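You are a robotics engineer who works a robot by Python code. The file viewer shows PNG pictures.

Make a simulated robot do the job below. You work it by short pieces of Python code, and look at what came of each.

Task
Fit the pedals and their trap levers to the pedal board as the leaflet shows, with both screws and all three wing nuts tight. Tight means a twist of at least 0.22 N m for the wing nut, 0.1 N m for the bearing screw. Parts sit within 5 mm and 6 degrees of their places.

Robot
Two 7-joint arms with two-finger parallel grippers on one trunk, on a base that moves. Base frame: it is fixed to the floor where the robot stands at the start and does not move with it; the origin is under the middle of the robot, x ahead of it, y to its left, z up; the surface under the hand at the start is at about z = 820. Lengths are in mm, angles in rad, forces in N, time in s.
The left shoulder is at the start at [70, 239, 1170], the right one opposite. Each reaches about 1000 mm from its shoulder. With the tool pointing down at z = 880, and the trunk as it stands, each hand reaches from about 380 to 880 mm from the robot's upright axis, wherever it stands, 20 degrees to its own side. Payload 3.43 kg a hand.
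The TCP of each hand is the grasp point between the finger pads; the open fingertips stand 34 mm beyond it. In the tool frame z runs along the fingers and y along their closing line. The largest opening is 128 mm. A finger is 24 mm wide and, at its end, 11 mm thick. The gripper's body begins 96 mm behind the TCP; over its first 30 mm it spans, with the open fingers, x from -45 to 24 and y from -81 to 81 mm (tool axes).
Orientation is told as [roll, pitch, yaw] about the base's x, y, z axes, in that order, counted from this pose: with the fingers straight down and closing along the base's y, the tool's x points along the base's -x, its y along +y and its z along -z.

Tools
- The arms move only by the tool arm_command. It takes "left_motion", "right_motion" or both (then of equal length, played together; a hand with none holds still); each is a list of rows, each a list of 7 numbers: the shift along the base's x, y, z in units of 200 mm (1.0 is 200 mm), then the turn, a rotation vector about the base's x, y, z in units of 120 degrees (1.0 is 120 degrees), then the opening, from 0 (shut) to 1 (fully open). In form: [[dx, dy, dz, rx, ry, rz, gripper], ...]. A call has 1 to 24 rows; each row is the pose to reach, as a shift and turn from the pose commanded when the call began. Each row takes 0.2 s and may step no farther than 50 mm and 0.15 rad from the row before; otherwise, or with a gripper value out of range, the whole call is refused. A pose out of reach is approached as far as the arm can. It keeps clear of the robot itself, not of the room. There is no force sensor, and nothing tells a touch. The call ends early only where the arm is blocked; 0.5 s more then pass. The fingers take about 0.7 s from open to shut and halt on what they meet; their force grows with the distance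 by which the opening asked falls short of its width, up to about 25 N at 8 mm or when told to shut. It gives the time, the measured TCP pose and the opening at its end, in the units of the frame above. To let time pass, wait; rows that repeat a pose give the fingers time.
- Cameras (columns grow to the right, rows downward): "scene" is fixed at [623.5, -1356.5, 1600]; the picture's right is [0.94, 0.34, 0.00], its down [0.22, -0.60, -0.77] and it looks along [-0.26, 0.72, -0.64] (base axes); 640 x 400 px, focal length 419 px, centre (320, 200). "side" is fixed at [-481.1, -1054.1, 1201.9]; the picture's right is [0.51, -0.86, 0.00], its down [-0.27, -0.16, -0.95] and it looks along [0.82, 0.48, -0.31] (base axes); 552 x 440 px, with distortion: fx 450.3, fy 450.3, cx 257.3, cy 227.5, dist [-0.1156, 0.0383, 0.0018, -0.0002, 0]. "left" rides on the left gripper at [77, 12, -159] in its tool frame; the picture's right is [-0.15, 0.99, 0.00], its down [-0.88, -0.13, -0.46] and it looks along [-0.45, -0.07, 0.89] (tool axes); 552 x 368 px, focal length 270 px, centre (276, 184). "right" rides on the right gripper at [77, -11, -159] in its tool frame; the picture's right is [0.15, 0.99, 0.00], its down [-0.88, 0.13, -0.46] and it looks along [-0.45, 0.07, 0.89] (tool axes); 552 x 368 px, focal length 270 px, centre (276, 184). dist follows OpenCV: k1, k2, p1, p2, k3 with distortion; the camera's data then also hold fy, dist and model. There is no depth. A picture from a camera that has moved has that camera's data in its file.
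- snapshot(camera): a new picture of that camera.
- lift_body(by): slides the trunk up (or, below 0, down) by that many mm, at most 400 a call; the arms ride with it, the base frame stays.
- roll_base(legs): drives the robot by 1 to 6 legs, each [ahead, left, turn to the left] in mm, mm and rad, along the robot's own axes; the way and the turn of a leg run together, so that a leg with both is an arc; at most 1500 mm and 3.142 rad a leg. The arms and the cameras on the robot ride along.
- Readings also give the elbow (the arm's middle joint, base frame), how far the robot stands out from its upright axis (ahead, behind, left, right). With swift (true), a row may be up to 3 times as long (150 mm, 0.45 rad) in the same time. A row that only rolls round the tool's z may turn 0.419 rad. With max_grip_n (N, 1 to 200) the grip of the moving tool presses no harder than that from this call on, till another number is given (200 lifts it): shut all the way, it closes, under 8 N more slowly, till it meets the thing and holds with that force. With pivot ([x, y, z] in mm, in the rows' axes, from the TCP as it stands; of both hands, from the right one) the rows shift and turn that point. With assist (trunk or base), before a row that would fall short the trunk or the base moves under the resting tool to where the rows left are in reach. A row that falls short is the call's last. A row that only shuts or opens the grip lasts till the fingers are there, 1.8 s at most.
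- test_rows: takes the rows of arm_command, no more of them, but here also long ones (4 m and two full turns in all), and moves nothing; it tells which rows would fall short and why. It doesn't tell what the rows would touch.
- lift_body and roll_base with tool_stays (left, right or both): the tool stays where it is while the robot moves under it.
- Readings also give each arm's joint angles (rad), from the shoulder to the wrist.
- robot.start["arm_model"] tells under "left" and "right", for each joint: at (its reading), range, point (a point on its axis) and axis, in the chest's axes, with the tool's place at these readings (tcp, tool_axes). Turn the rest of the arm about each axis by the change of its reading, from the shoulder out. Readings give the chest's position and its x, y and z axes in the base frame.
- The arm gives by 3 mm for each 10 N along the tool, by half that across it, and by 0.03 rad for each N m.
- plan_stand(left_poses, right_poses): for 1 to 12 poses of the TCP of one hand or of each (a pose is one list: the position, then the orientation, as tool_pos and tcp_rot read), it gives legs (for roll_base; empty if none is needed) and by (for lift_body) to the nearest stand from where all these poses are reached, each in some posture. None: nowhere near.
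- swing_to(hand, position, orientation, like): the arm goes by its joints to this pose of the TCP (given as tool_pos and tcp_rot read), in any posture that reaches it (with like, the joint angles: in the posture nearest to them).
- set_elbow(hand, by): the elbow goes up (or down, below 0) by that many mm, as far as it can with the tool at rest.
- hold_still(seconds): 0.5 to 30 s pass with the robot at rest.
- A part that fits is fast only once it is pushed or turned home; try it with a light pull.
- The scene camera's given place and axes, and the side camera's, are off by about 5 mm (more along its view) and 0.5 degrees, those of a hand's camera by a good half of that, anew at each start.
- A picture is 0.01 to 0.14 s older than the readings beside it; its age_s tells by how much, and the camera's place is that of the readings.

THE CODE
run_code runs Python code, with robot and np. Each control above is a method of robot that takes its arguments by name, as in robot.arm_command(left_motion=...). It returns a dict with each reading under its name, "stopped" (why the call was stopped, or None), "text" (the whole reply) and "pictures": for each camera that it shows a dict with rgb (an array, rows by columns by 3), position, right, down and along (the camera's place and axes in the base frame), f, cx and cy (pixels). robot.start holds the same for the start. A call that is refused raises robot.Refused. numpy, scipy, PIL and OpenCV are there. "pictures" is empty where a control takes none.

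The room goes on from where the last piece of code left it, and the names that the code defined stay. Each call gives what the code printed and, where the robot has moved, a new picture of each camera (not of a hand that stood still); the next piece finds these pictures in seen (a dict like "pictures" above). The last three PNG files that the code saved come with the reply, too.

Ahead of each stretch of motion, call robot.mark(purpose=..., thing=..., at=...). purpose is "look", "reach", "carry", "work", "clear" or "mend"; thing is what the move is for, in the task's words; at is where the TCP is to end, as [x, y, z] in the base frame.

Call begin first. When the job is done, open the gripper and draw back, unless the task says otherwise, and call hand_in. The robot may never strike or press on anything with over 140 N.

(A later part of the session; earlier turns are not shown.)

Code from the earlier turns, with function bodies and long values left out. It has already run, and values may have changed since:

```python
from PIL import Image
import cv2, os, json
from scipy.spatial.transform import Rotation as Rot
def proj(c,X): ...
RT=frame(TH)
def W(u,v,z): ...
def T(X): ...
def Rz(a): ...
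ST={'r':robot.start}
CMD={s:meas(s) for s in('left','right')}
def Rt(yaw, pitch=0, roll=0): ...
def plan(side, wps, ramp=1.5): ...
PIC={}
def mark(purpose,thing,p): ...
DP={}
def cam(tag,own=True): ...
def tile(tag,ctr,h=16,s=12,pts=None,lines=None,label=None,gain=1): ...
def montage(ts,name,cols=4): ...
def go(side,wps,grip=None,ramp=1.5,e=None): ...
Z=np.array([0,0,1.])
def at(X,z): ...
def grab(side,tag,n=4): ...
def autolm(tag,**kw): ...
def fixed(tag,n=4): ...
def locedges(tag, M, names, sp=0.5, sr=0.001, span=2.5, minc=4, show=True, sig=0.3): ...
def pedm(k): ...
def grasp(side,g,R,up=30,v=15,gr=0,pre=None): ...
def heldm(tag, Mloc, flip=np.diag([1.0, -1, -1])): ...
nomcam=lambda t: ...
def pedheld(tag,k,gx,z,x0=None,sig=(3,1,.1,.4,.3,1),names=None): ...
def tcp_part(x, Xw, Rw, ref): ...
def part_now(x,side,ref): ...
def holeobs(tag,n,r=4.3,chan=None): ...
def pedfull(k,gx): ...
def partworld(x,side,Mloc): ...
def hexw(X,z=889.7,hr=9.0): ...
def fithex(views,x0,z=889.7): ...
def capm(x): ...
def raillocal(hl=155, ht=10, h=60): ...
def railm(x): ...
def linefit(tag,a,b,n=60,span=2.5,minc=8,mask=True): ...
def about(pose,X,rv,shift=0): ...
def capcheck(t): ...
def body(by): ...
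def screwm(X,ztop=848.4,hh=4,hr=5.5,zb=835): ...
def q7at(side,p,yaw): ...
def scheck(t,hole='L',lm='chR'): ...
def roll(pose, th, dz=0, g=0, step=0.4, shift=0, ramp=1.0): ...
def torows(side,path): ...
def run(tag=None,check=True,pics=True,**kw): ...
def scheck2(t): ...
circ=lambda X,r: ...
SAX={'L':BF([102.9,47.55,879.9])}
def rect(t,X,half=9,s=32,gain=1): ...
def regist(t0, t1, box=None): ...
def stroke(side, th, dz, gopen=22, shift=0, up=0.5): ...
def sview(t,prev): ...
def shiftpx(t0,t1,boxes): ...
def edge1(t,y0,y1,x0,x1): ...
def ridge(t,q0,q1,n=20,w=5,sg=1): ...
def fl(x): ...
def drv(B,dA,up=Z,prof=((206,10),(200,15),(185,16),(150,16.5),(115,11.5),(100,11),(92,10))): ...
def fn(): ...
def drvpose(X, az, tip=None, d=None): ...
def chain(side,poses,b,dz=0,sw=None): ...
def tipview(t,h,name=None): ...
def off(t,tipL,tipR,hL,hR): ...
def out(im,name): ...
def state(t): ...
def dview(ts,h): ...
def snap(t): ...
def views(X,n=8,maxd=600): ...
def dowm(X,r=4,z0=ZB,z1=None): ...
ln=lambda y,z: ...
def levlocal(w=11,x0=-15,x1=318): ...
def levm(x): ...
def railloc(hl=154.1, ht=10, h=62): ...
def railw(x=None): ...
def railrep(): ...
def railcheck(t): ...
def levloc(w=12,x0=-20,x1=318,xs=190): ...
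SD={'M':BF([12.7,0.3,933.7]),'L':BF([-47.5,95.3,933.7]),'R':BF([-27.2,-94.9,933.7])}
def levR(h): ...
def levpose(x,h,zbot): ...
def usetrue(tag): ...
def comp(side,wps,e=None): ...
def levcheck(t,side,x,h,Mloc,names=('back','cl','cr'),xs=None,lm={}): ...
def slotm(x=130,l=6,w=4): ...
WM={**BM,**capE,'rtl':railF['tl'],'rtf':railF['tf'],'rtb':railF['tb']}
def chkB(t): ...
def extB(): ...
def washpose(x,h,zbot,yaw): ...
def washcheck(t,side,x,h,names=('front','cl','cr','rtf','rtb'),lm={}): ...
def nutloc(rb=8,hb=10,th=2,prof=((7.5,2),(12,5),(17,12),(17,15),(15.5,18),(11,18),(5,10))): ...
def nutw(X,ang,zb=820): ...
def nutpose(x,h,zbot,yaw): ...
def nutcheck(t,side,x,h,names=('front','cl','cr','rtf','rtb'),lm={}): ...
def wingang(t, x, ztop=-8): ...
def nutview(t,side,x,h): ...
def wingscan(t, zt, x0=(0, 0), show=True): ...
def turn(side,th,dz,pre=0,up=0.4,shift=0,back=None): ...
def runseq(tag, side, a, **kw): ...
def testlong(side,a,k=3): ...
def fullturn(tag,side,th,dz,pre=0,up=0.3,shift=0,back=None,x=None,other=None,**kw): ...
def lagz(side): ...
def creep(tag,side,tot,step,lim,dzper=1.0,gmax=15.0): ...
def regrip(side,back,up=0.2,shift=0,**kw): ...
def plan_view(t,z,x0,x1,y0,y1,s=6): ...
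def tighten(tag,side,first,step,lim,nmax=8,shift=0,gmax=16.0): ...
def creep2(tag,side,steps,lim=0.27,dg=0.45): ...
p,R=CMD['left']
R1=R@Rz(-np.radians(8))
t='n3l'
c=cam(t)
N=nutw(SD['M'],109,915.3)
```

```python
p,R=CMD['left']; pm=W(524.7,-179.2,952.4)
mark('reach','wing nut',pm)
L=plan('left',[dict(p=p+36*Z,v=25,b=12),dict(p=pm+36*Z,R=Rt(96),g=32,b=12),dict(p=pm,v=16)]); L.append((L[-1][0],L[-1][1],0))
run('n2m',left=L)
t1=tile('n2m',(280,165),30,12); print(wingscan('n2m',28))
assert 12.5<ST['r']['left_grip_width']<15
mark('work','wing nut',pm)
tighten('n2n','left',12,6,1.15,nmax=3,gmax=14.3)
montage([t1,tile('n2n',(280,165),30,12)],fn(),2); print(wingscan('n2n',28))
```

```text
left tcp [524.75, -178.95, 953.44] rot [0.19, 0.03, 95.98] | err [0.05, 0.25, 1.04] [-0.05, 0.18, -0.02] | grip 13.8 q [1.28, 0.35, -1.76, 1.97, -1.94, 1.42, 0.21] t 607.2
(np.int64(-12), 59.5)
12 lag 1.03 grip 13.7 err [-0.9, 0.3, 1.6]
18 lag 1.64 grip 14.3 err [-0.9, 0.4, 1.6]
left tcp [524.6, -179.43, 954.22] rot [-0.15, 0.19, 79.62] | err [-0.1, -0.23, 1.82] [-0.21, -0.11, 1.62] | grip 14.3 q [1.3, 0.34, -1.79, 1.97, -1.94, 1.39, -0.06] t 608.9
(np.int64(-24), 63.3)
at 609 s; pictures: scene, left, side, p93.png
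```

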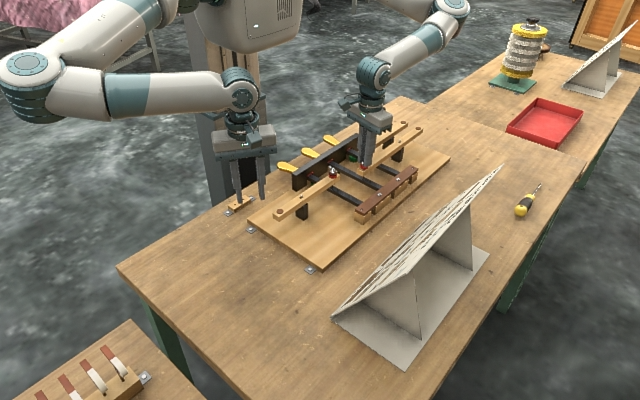

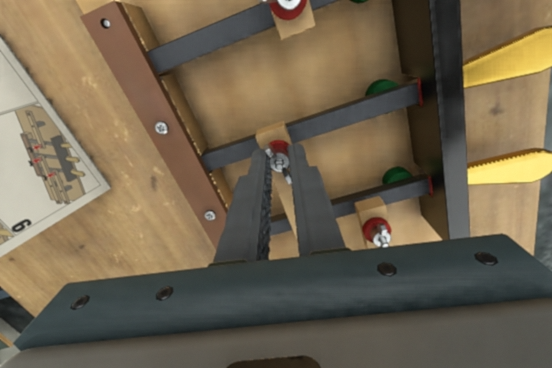

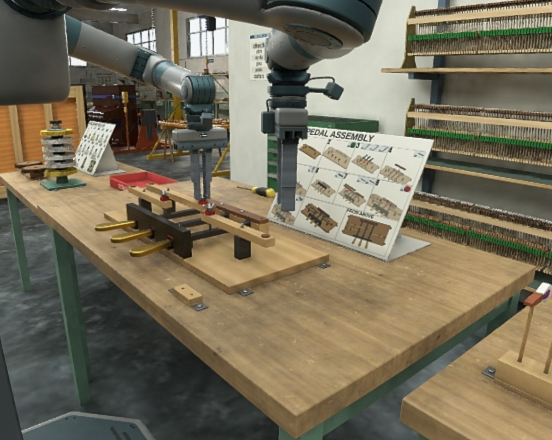

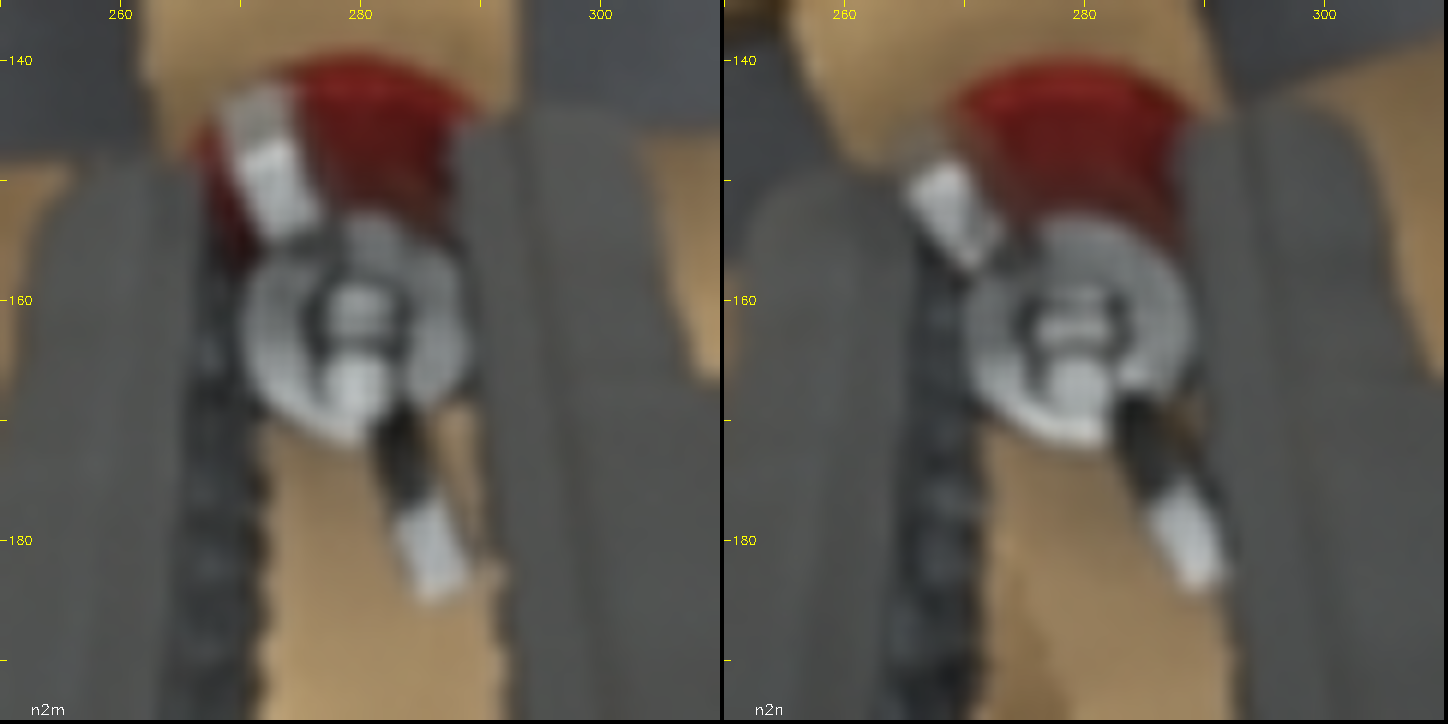

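```python
p,R=CMD['left']
mark('clear','wing nut',p+60*Z)
run('n2o',check=False,left=[(p,R@Rz(-np.radians(3)),0),(p,R@Rz(-np.radians(4)),40)])
print(list(PIC['n2o'].keys()))
print(' '.join(PIC.keys()))
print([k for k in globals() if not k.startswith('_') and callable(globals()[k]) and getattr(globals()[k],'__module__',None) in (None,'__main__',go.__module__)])
```

```text
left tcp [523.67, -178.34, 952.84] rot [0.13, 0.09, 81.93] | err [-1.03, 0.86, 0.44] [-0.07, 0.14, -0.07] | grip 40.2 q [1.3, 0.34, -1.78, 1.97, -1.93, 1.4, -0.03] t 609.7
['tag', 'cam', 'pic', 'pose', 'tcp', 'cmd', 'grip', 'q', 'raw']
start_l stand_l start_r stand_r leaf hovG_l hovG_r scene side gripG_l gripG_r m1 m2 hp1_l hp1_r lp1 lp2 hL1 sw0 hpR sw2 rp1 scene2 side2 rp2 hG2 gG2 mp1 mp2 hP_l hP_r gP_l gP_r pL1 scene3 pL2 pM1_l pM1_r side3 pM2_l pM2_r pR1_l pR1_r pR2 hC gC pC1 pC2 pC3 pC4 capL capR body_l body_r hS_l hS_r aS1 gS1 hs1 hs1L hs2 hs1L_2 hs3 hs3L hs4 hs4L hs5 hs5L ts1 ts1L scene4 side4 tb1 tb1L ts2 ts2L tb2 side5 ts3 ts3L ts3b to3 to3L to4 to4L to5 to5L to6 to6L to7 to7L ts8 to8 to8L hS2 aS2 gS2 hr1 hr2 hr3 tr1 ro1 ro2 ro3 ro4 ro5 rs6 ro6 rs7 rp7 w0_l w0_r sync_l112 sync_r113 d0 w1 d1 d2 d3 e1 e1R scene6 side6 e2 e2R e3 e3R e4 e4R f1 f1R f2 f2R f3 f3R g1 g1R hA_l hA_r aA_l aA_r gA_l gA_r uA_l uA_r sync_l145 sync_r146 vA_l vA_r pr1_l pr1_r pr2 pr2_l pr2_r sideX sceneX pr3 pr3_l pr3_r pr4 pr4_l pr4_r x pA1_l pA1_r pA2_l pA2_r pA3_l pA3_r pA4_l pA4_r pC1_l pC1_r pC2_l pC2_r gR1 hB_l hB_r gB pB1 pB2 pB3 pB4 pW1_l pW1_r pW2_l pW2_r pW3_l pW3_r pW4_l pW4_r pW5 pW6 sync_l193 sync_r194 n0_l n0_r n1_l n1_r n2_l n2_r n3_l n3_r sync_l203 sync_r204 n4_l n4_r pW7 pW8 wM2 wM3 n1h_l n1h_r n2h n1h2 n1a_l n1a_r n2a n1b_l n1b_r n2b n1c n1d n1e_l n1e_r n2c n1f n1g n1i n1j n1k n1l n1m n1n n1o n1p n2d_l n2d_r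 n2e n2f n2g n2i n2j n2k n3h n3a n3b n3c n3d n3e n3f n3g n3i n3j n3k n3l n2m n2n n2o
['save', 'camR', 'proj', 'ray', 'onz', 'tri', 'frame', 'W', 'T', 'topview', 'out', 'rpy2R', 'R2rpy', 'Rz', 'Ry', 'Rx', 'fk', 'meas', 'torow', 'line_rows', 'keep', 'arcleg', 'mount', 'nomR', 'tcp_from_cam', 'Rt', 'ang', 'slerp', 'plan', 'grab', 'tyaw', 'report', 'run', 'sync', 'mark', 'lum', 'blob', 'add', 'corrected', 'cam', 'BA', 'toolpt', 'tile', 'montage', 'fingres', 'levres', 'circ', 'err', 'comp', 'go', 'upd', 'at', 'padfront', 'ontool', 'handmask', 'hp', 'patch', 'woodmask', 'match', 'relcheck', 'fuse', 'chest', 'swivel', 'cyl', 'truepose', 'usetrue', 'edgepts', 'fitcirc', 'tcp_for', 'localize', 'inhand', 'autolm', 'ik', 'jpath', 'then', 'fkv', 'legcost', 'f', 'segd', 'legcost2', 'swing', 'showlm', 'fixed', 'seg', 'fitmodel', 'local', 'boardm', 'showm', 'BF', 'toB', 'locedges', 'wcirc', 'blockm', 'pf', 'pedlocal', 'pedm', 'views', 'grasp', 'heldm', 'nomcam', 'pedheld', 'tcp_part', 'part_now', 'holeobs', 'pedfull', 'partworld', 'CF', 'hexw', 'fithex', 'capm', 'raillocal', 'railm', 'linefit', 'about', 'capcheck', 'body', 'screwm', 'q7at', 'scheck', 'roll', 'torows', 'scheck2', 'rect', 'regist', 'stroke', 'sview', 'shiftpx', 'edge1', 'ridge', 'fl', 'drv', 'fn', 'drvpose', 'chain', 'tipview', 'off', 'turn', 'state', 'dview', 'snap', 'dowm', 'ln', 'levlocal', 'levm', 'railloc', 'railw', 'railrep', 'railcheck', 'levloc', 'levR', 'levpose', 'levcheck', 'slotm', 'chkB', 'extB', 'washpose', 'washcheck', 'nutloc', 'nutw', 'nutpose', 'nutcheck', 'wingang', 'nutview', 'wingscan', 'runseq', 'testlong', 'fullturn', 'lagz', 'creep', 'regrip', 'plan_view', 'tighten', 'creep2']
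at 610 s; pictures: scene, left, side
```

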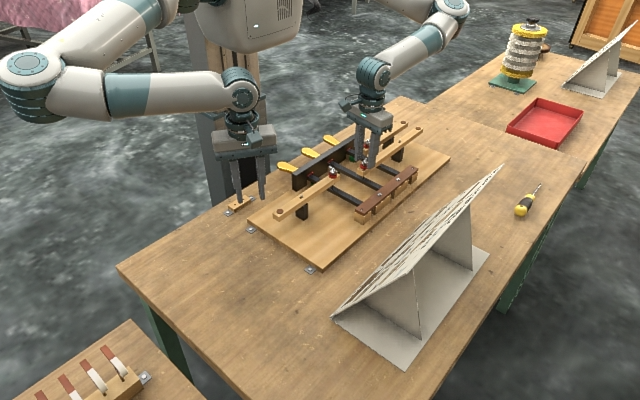

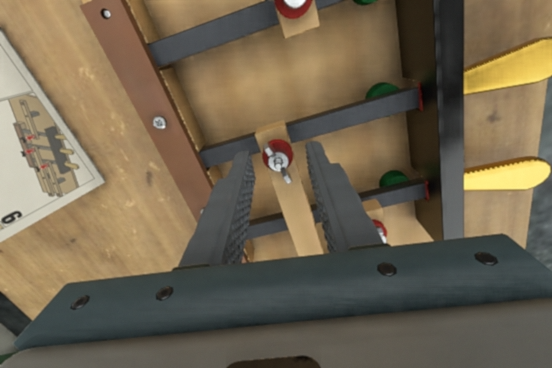

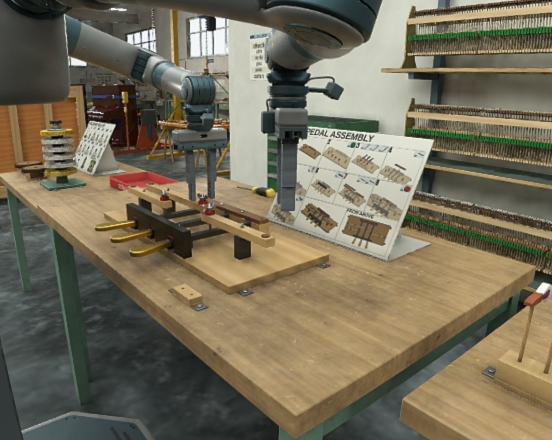

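```python
for t in 'd0 w1 d1 d2 d3 e1 e2 e3 e4 f1 f2 f3 g1'.split():
    e=PIC[t]; p,R=e['tcp']; pc,Rc=e['cmd']
    print(t,e['cam'],np.round(T(p),1).tolist(),'yaw cmd',round(np.degrees(np.arctan2(*(-(RT.T@Rc[:,0]))[1::-1])),1),'lag',round(np.degrees(Rot.from_matrix(R@Rc.T).as_rotvec()[2]),2),'err',np.round(T(p)-T(pc),1).tolist(),'grip',np.round(e['grip'],1),'q7',round(e['q'][6],2))
import sys,linecache
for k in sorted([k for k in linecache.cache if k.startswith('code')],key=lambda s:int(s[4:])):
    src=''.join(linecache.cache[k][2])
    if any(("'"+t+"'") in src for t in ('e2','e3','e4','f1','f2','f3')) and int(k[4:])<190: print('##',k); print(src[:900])
```

```text
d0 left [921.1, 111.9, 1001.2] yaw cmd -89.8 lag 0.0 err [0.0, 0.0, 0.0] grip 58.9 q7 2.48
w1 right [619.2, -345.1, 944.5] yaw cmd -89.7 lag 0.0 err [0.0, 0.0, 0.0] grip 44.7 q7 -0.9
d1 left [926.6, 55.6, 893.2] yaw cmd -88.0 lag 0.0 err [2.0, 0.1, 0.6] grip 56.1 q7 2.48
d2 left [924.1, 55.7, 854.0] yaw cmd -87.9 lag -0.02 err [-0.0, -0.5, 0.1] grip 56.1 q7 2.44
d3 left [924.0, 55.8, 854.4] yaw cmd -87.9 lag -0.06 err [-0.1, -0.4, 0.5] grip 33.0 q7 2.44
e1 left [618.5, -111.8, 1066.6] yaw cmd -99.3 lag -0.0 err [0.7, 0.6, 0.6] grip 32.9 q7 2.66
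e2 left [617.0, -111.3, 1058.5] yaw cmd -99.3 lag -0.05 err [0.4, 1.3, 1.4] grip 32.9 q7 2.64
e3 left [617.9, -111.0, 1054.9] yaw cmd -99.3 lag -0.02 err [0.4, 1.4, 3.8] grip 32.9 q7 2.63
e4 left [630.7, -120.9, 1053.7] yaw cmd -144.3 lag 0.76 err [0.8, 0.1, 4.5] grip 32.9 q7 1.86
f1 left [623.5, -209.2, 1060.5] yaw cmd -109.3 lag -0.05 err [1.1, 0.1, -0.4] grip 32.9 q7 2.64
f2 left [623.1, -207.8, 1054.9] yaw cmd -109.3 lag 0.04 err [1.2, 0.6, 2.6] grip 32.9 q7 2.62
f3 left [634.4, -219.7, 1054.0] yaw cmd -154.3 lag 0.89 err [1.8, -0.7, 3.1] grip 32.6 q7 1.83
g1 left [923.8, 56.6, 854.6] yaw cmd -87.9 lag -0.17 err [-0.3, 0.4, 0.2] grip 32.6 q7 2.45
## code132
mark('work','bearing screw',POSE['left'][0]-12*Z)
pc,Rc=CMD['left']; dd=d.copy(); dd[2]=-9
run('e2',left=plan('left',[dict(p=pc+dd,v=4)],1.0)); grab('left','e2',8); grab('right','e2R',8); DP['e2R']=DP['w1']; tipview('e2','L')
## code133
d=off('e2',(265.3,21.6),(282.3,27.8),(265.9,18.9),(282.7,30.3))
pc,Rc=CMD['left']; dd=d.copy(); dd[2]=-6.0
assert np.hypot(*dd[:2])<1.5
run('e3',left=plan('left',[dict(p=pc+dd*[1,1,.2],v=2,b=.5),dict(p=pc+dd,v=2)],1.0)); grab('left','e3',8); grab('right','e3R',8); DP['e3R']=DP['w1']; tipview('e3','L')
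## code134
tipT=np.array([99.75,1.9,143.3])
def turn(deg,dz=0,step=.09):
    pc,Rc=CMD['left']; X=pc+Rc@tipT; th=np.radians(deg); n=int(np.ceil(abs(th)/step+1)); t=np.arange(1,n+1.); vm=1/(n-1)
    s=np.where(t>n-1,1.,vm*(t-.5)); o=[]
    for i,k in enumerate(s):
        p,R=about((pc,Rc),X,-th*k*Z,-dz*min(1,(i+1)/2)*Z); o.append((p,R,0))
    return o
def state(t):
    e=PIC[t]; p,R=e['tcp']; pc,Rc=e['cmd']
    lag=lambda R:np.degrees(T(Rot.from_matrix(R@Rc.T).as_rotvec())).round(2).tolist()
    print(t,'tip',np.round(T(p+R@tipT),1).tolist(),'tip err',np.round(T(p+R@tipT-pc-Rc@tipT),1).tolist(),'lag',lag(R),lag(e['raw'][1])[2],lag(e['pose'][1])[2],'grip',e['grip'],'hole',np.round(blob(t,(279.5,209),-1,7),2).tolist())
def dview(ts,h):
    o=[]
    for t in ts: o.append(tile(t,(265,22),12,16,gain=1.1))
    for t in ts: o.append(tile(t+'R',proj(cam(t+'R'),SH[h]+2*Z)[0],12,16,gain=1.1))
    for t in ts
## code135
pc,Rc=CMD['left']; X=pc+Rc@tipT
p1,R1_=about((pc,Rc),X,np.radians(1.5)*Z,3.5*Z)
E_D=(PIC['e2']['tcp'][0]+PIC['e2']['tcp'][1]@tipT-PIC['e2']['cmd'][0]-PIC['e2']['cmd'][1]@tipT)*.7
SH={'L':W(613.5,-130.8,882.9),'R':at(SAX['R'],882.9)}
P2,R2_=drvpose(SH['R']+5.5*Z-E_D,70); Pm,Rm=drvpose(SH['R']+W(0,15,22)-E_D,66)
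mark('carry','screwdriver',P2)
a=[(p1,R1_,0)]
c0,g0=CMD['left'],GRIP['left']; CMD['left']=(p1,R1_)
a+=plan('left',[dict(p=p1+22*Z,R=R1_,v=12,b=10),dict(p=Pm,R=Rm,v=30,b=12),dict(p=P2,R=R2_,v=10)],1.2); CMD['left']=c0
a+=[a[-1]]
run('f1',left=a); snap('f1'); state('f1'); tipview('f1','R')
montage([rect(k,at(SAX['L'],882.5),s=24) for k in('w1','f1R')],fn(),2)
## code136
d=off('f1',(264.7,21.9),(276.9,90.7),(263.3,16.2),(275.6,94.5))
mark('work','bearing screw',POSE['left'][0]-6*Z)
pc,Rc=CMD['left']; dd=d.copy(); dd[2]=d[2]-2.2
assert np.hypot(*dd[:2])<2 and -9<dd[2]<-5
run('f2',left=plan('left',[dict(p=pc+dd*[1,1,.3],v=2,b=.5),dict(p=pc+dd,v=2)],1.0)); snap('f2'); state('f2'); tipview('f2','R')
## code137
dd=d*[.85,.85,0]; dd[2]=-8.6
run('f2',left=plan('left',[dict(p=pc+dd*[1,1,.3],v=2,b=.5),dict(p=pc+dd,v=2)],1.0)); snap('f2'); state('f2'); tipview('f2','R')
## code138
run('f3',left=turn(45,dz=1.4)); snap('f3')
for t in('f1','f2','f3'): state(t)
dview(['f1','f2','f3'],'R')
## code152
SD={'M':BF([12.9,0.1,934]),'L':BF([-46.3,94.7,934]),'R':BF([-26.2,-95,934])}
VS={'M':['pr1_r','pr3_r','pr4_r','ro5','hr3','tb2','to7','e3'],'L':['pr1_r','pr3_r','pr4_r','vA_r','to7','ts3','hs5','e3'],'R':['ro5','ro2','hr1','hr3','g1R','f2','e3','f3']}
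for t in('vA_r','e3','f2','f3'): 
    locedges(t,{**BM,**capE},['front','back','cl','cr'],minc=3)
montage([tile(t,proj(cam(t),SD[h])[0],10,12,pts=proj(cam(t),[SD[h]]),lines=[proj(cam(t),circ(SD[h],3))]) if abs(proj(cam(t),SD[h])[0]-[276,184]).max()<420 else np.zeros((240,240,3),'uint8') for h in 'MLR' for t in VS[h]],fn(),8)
at 610 s; pictures: none, as the robot has not moved
```

```python
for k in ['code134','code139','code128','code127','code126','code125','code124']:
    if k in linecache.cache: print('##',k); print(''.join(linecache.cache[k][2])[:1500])
ims=[]
for h,ts in (('L',['w1','e1R','f1R','g1R']),('R',['w1','e1R','e4R','g1R'])):
    for t in ts: ims.append(rect(t,at(SAX[h],882.5),s=24))
montage(ims,fn(),4)
```

```text
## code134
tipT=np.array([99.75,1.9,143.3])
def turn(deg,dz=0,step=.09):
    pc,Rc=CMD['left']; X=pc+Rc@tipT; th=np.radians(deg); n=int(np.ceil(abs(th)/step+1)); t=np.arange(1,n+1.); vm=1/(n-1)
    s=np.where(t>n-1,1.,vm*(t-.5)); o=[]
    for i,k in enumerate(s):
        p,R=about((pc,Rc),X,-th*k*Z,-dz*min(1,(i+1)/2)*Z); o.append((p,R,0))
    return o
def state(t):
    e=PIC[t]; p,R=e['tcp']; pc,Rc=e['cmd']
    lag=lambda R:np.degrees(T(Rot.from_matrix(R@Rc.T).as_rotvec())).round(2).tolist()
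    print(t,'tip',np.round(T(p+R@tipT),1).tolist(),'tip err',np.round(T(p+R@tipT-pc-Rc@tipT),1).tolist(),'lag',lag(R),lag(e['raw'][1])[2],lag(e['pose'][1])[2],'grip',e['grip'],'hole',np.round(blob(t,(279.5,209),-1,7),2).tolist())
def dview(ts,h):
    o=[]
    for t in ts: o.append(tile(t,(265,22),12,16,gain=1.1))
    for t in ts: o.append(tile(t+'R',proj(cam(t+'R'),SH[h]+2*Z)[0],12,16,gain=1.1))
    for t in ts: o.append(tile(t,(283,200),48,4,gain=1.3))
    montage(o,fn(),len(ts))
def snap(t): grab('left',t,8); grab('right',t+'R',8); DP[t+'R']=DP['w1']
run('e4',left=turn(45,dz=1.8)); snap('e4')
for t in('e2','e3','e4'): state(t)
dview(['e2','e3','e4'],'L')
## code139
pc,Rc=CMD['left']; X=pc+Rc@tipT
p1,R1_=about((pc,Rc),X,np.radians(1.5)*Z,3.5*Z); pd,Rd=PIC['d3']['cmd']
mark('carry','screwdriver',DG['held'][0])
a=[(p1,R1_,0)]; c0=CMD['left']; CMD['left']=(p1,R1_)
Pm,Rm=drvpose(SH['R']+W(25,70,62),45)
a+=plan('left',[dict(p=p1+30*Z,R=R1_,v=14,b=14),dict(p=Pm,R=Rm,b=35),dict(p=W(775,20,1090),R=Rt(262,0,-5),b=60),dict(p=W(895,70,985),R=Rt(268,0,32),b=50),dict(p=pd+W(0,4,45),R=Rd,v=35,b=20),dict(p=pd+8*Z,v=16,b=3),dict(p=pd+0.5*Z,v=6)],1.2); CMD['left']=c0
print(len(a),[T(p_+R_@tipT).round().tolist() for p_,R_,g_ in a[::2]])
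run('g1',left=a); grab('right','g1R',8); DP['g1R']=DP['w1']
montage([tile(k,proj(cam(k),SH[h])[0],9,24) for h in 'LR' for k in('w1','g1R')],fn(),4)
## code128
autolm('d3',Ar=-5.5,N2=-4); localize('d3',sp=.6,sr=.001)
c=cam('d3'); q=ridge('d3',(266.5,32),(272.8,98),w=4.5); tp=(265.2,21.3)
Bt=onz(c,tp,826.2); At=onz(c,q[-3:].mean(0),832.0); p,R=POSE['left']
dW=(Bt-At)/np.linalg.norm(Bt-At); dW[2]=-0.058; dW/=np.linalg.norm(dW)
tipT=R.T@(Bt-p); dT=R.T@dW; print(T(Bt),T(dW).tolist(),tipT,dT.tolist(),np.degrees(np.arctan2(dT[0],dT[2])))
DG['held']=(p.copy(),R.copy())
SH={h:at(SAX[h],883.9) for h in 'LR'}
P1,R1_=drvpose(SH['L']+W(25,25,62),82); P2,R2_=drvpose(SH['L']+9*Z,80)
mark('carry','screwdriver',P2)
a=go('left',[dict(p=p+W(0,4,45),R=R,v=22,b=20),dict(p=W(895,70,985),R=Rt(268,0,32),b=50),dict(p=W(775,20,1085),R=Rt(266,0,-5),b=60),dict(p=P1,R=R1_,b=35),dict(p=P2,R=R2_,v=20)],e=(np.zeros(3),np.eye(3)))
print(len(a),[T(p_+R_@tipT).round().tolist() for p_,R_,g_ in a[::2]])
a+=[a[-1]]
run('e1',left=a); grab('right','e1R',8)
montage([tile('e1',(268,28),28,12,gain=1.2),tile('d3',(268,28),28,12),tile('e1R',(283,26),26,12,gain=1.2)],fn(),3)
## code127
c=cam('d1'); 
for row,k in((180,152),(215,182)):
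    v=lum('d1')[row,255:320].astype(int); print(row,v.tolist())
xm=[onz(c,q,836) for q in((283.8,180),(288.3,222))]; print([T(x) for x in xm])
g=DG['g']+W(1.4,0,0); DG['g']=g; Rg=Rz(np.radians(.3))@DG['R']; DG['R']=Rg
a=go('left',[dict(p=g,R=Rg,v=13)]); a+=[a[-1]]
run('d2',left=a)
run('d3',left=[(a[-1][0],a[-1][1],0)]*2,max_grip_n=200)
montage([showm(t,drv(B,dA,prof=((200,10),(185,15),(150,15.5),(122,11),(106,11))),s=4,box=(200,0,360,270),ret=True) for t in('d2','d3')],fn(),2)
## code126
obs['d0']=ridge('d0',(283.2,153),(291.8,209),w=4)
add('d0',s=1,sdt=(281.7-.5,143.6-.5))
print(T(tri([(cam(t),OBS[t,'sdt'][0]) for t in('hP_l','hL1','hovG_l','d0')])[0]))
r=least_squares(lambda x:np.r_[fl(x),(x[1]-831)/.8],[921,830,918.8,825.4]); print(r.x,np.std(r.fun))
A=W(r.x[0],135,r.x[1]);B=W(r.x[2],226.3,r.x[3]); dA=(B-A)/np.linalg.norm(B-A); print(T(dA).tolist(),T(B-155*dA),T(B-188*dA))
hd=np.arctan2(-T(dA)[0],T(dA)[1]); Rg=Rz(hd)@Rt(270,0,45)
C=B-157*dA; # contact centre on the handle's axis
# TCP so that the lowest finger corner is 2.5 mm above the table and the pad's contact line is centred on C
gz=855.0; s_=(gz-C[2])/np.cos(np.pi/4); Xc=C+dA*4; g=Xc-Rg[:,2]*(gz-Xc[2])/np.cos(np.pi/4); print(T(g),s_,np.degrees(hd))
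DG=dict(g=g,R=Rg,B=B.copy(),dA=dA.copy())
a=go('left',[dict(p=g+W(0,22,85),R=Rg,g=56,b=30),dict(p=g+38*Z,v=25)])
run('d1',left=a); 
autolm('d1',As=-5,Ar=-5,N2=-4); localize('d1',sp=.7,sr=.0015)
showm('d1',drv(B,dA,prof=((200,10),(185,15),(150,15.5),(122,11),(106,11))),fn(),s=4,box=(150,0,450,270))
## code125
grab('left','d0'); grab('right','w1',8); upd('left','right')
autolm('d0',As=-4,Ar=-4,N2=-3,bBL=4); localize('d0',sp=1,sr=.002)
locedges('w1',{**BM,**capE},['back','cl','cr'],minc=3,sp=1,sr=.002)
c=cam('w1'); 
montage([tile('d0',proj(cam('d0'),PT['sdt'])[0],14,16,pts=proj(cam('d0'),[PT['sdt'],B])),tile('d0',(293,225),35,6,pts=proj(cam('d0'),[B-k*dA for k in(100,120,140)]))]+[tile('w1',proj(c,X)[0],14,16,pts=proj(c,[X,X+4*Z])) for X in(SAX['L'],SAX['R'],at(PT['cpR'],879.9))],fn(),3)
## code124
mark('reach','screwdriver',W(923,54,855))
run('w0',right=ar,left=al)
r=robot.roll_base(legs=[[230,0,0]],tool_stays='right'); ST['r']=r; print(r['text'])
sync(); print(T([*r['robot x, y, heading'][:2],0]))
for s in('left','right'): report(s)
at 610 s; pictures: p94.png
```

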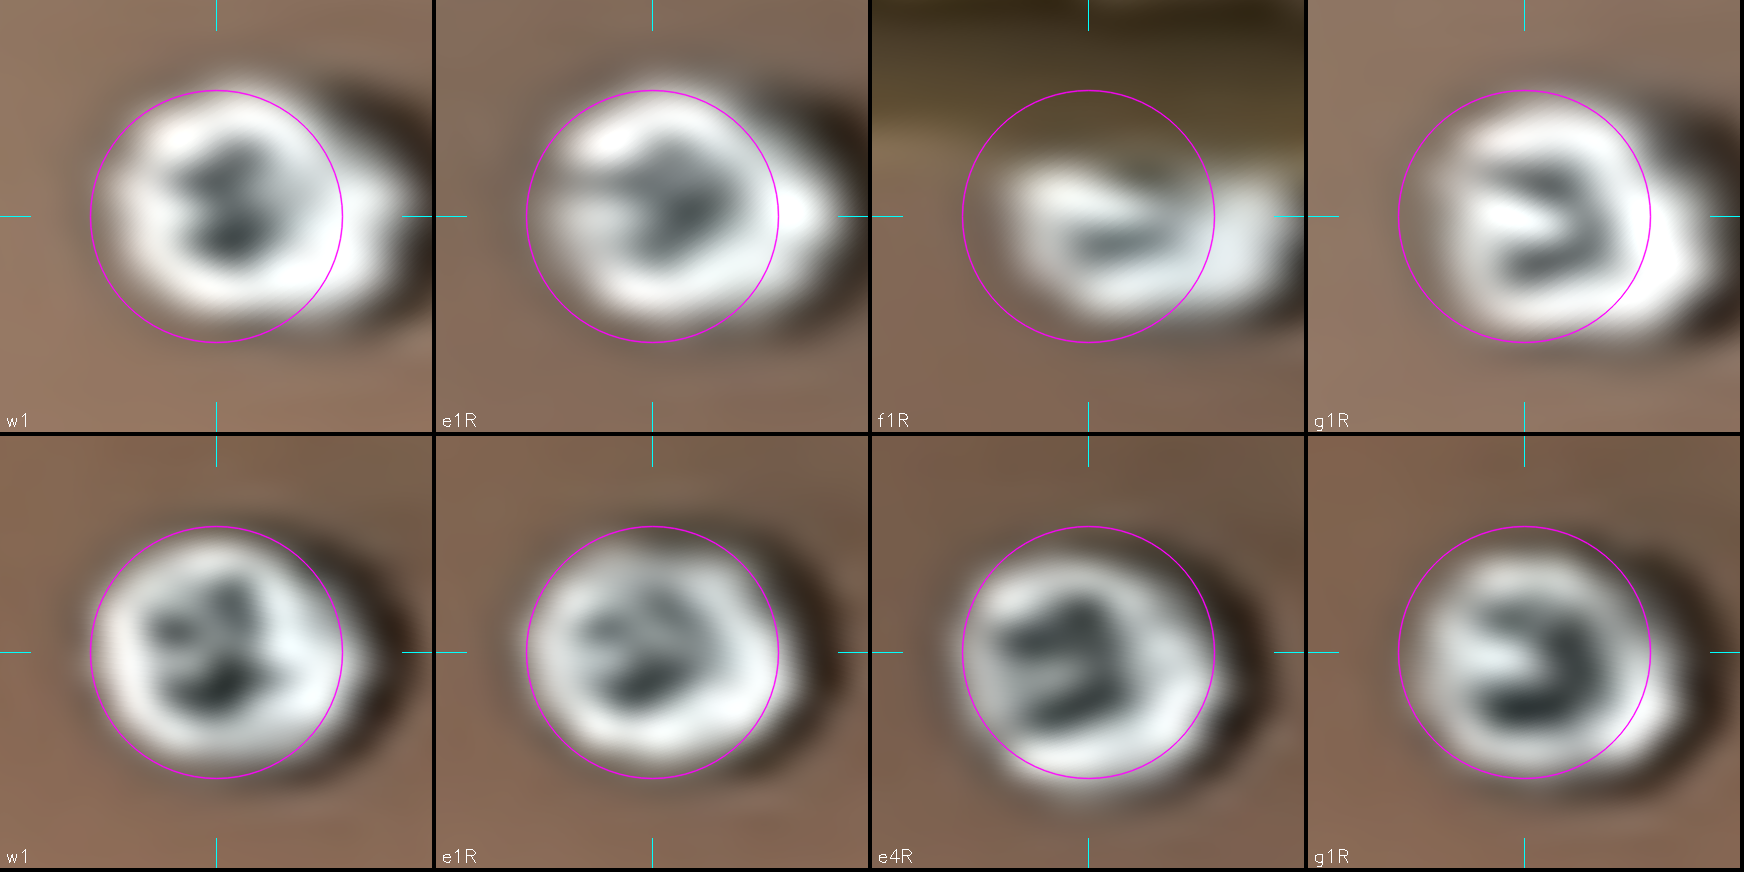

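```python
def vis(t,X):
    q=proj(cam(t),[X])[0]; return 10<q[0]<542 and 8<q[1]<225
ims=[]
for h,ts in (('L',['to6','to7','to8','to8L','ro5','ro6','wM2','wM3','n1f','n2d_l','n2f','n3d','n3f','n1o']),('R',['ro4','ro5','ro6','rs7','rp7','w0_r','wM2','wM3','n1f','n2d_l','n2f','n1h_r','n1k','n1g'])):
    for t in ts:
        X=at(SAX[h],882.8)
        ims.append(rect(t,X,half=8,s=17) if vis(t,X) else np.zeros((272,272,3),'uint8'))
montage(ims,fn(),7)
montage([tile(t,(283,190),60,4,gain=1.4) for t in ('e2','e3','e4','f1','f2','f3')]+[tile(t,(265,30),24,10,gain=1.2) for t in ('e2','e3','e4','f1','f2','f3')],fn(),6)
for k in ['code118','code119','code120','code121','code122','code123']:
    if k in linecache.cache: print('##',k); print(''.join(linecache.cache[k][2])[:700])
```

```text
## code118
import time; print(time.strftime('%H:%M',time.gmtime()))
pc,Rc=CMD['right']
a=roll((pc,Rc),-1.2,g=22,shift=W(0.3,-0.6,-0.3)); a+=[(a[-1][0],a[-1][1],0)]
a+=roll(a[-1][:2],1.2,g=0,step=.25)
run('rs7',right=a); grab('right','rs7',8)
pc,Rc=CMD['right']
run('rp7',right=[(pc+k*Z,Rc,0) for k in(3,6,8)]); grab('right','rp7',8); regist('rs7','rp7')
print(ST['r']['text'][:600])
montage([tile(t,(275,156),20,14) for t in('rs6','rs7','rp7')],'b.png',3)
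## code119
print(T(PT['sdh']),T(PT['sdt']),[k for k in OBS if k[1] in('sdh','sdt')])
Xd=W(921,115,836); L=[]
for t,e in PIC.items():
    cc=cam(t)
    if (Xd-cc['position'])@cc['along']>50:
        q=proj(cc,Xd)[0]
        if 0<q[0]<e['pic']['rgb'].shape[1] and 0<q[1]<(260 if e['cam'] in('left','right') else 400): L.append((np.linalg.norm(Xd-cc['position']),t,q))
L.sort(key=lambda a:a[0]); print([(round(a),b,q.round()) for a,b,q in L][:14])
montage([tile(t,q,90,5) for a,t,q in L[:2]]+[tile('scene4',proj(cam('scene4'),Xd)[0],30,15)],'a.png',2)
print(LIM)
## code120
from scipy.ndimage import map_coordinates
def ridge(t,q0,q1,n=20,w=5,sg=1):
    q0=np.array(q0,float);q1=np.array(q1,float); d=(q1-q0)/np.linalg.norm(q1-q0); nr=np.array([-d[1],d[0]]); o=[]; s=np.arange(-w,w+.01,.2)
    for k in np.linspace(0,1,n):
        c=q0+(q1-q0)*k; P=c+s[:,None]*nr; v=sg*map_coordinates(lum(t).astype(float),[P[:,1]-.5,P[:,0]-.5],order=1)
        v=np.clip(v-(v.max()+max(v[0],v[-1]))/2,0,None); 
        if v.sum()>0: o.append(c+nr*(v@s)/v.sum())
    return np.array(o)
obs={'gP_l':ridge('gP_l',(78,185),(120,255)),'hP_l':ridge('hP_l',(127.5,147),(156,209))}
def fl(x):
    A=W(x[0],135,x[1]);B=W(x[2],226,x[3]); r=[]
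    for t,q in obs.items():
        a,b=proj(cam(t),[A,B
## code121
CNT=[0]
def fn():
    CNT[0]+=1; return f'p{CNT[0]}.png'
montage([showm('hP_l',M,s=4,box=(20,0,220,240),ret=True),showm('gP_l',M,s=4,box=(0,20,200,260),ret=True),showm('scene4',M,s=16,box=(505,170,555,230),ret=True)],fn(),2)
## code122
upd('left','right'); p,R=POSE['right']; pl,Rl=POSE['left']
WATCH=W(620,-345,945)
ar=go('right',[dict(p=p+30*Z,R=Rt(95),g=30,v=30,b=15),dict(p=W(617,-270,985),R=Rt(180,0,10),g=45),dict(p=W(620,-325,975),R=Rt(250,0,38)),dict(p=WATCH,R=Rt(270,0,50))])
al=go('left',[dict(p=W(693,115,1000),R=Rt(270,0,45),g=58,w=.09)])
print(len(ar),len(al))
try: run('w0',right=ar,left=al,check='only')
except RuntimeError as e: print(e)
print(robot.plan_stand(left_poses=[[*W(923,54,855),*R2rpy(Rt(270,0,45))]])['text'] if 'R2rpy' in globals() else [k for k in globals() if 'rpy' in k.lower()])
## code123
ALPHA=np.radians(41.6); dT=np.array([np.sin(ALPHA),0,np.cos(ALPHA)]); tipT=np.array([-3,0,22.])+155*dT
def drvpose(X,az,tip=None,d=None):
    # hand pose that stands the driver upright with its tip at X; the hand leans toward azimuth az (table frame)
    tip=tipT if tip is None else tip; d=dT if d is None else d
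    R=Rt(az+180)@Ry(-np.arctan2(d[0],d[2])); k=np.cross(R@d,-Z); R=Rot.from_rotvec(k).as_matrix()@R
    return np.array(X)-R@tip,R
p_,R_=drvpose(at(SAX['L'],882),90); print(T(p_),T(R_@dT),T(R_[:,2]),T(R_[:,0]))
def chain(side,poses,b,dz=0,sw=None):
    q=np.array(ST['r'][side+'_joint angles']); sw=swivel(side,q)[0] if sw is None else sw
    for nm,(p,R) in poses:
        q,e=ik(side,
at 610 s; pictures: p95.png, p96.png
```

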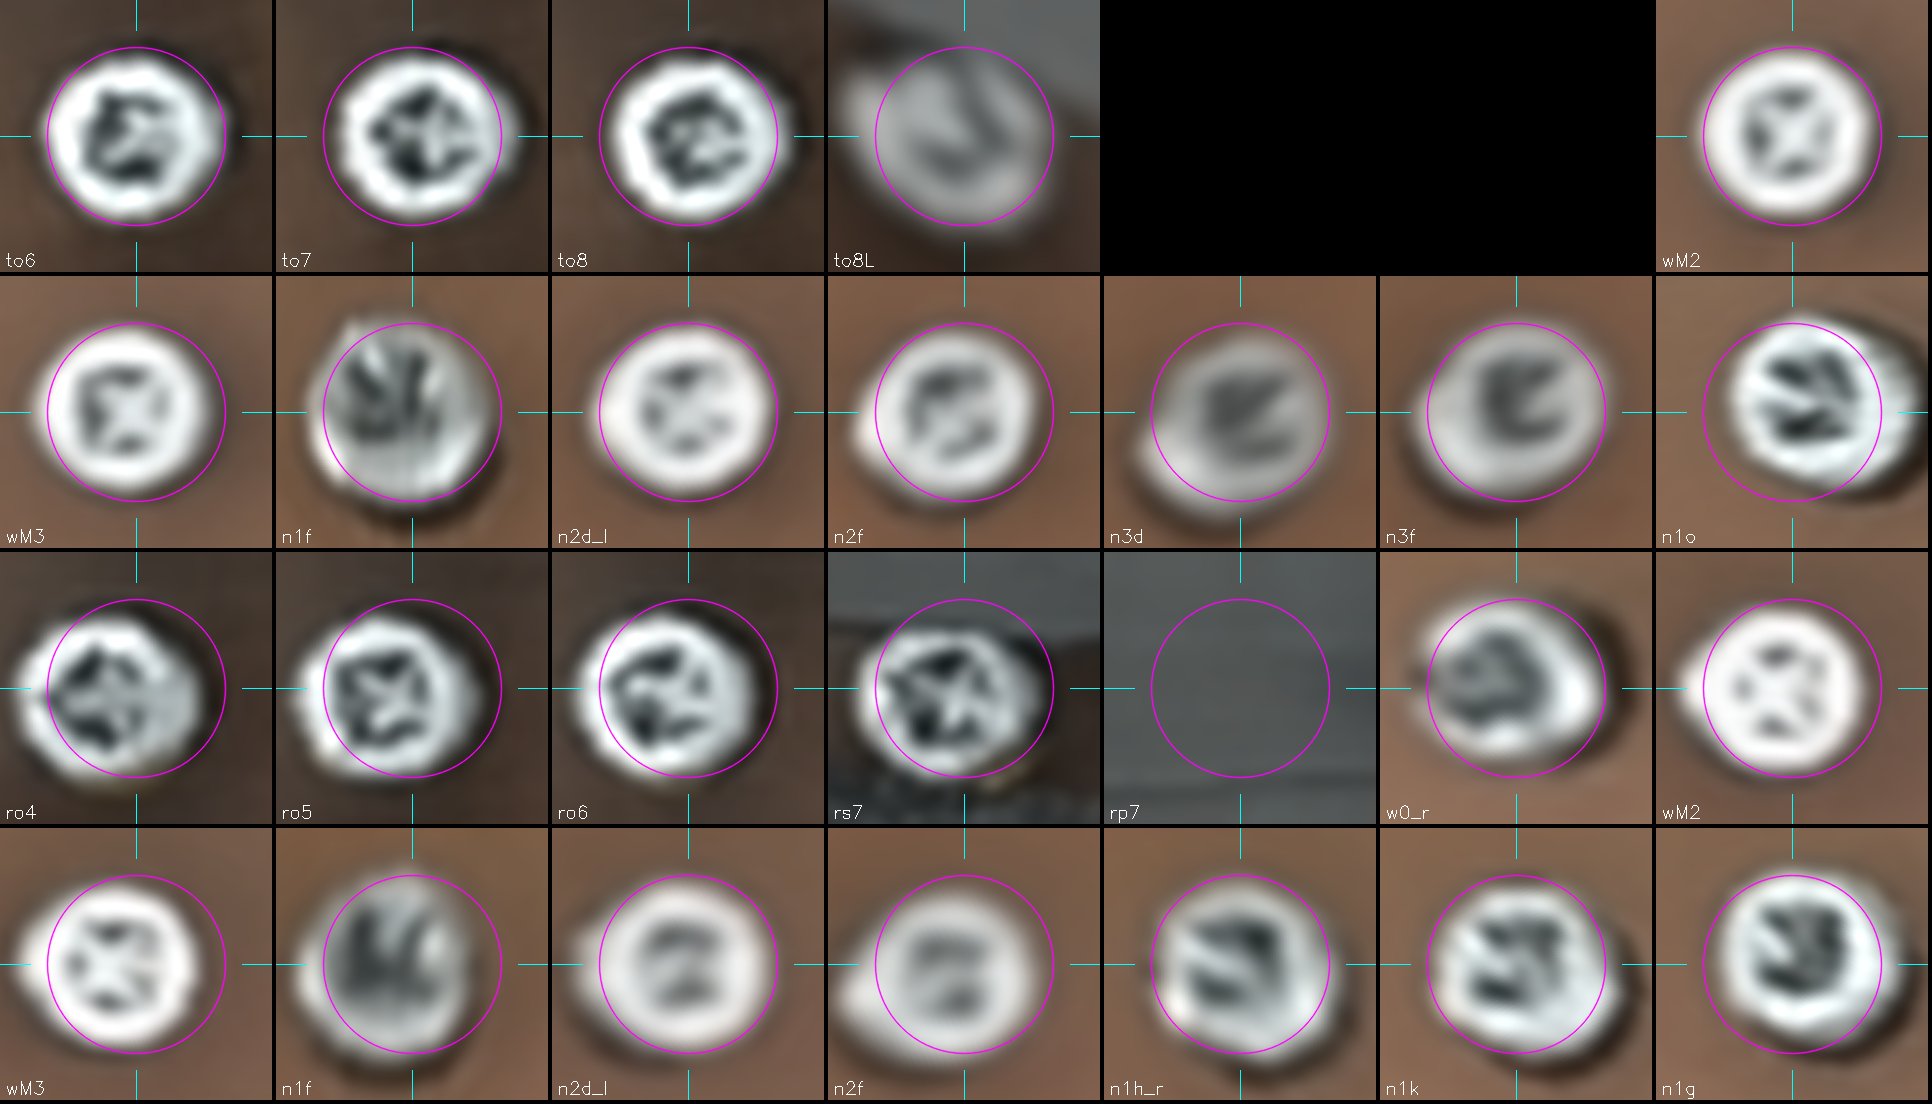

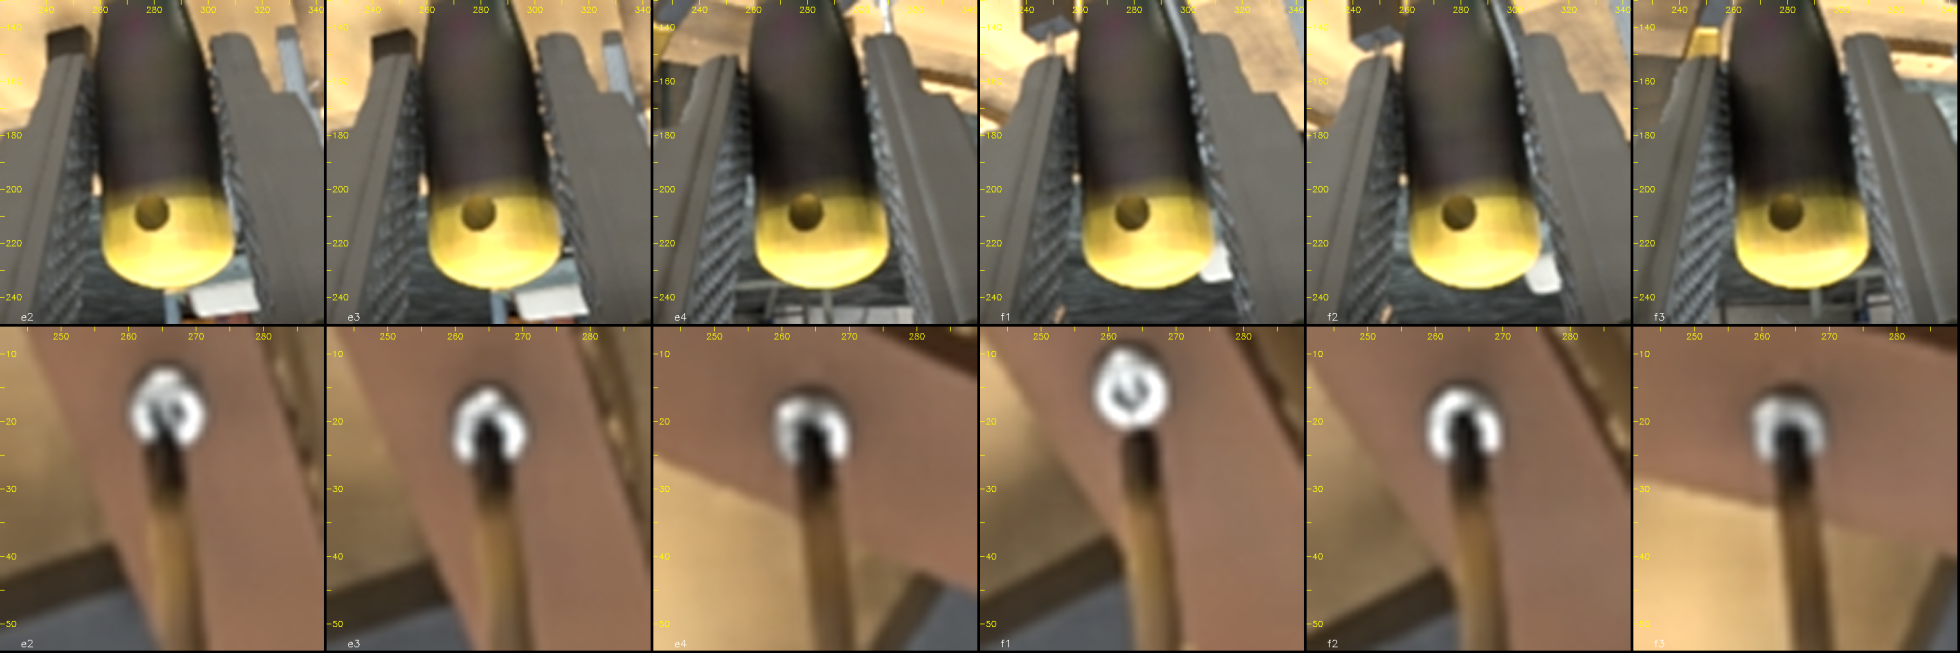

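```python
p,R=CMD['left']; pe=W(520,-179,1075)
pf=W(500,130,1060)
mark('clear','wing nut',pf)
L=plan('left',[dict(p=p+75*Z,v=32,b=30),dict(p=pf,g=60)])
run('end',left=L)
grab('right','endR',8); grab('left','end',8); fixed('sceneX'); fixed('sideX')
ims=[]
for t,h in (('n3b','R'),('n3c','R'),('endR','R'),('n3l','M'),('n2o','M'),('n3l','L')):
    if t not in DP:
        autolm(t); locedges(t,WM,['front','back','cl','cr','rtf','rtb','right'],minc=3)
    c=cam(t); ims.append(tile(t,proj(c,[SD[h]-8*Z])[0],24,10,pts=proj(c,[SD[h]]),lines=[proj(c,np.array(circ(at(SD[h],915.3),12)))],label=t+h))
montage(ims,fn(),3)
```

```text
left tcp [499.07, 130.7, 1061.35] rot [0.01, 0.07, 81.7] | err [-0.93, 0.7, 1.35] [-0.06, 0.02, -0.3] | grip 59.3 q [1.49, 1.16, -1.74, 2.29, -1.76, 1.41, -0.57] t 612.9
endR dp [0.13, -0.26, 0.66] [0.0, -0.02, -0.02] front(8)0.11 back(27)-0.16 cl(6)0.06 right(47)0.04 {}
n2o dp [-0.32, -0.02, 0.25] [-0.0, 0.02, -0.09] front(2)0.49 cl(46)-0.04 cr(54)-0.02 rtf(57)-0.93 rtb(57)0.76 {}
at 613 s; pictures: scene, left, side, p97.png
```

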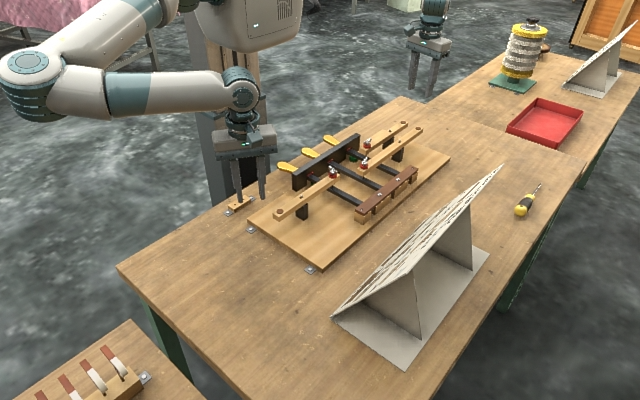

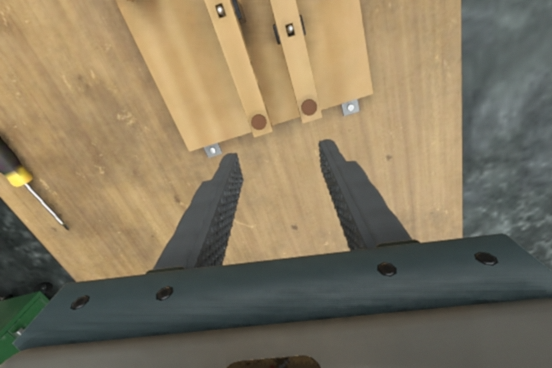

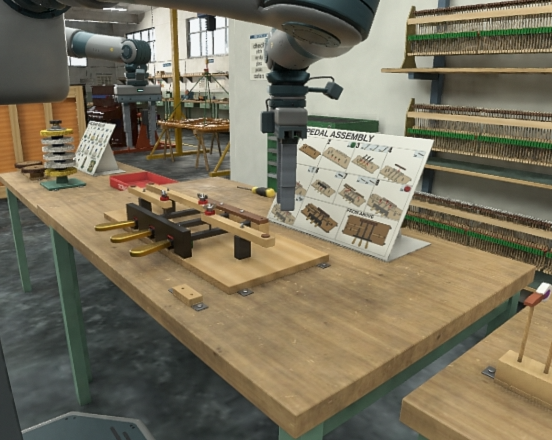

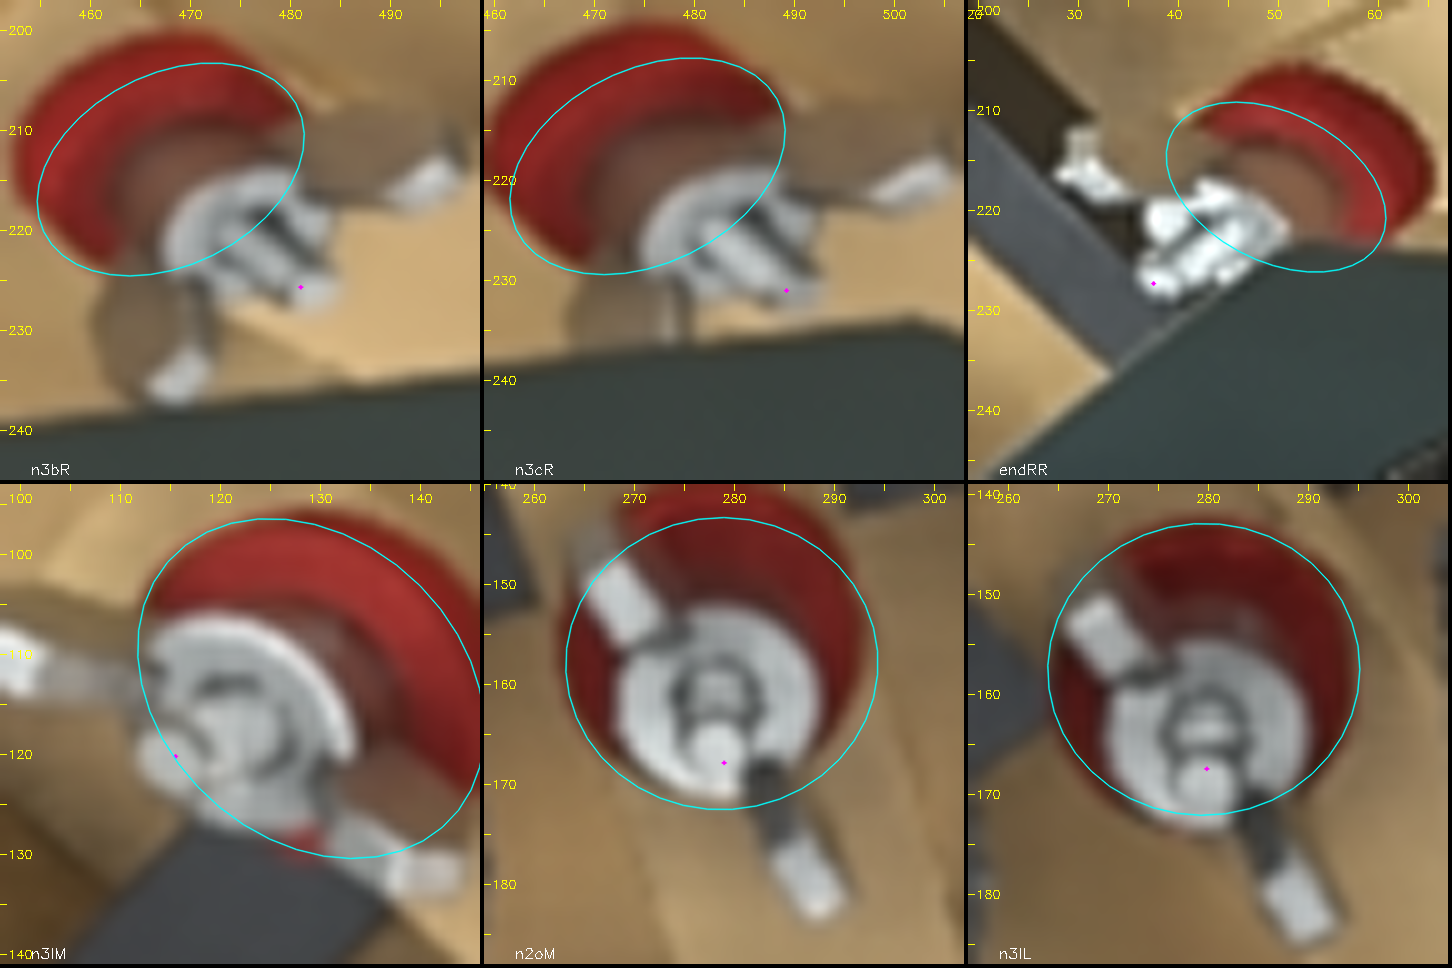

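```python
im=PIC['leaf']['pic']['rgb']; Image.fromarray(cv2.resize(im,None,fx=3.4,fy=3.4,interpolation=cv2.INTER_CUBIC)).save(fn())
a=cv2.resize(PIC['sceneX']['pic']['rgb'][100:290,210:470],None,fx=6,fy=6,interpolation=cv2.INTER_CUBIC); Image.fromarray(a).save(fn())
b=cv2.resize(PIC['sideX']['pic']['rgb'][120:320,80:440],None,fx=5,fy=5,interpolation=cv2.INTER_CUBIC); Image.fromarray(b).save(fn())
```

```text
at 613 s; pictures: p98.png, p99.png, p100.png
```

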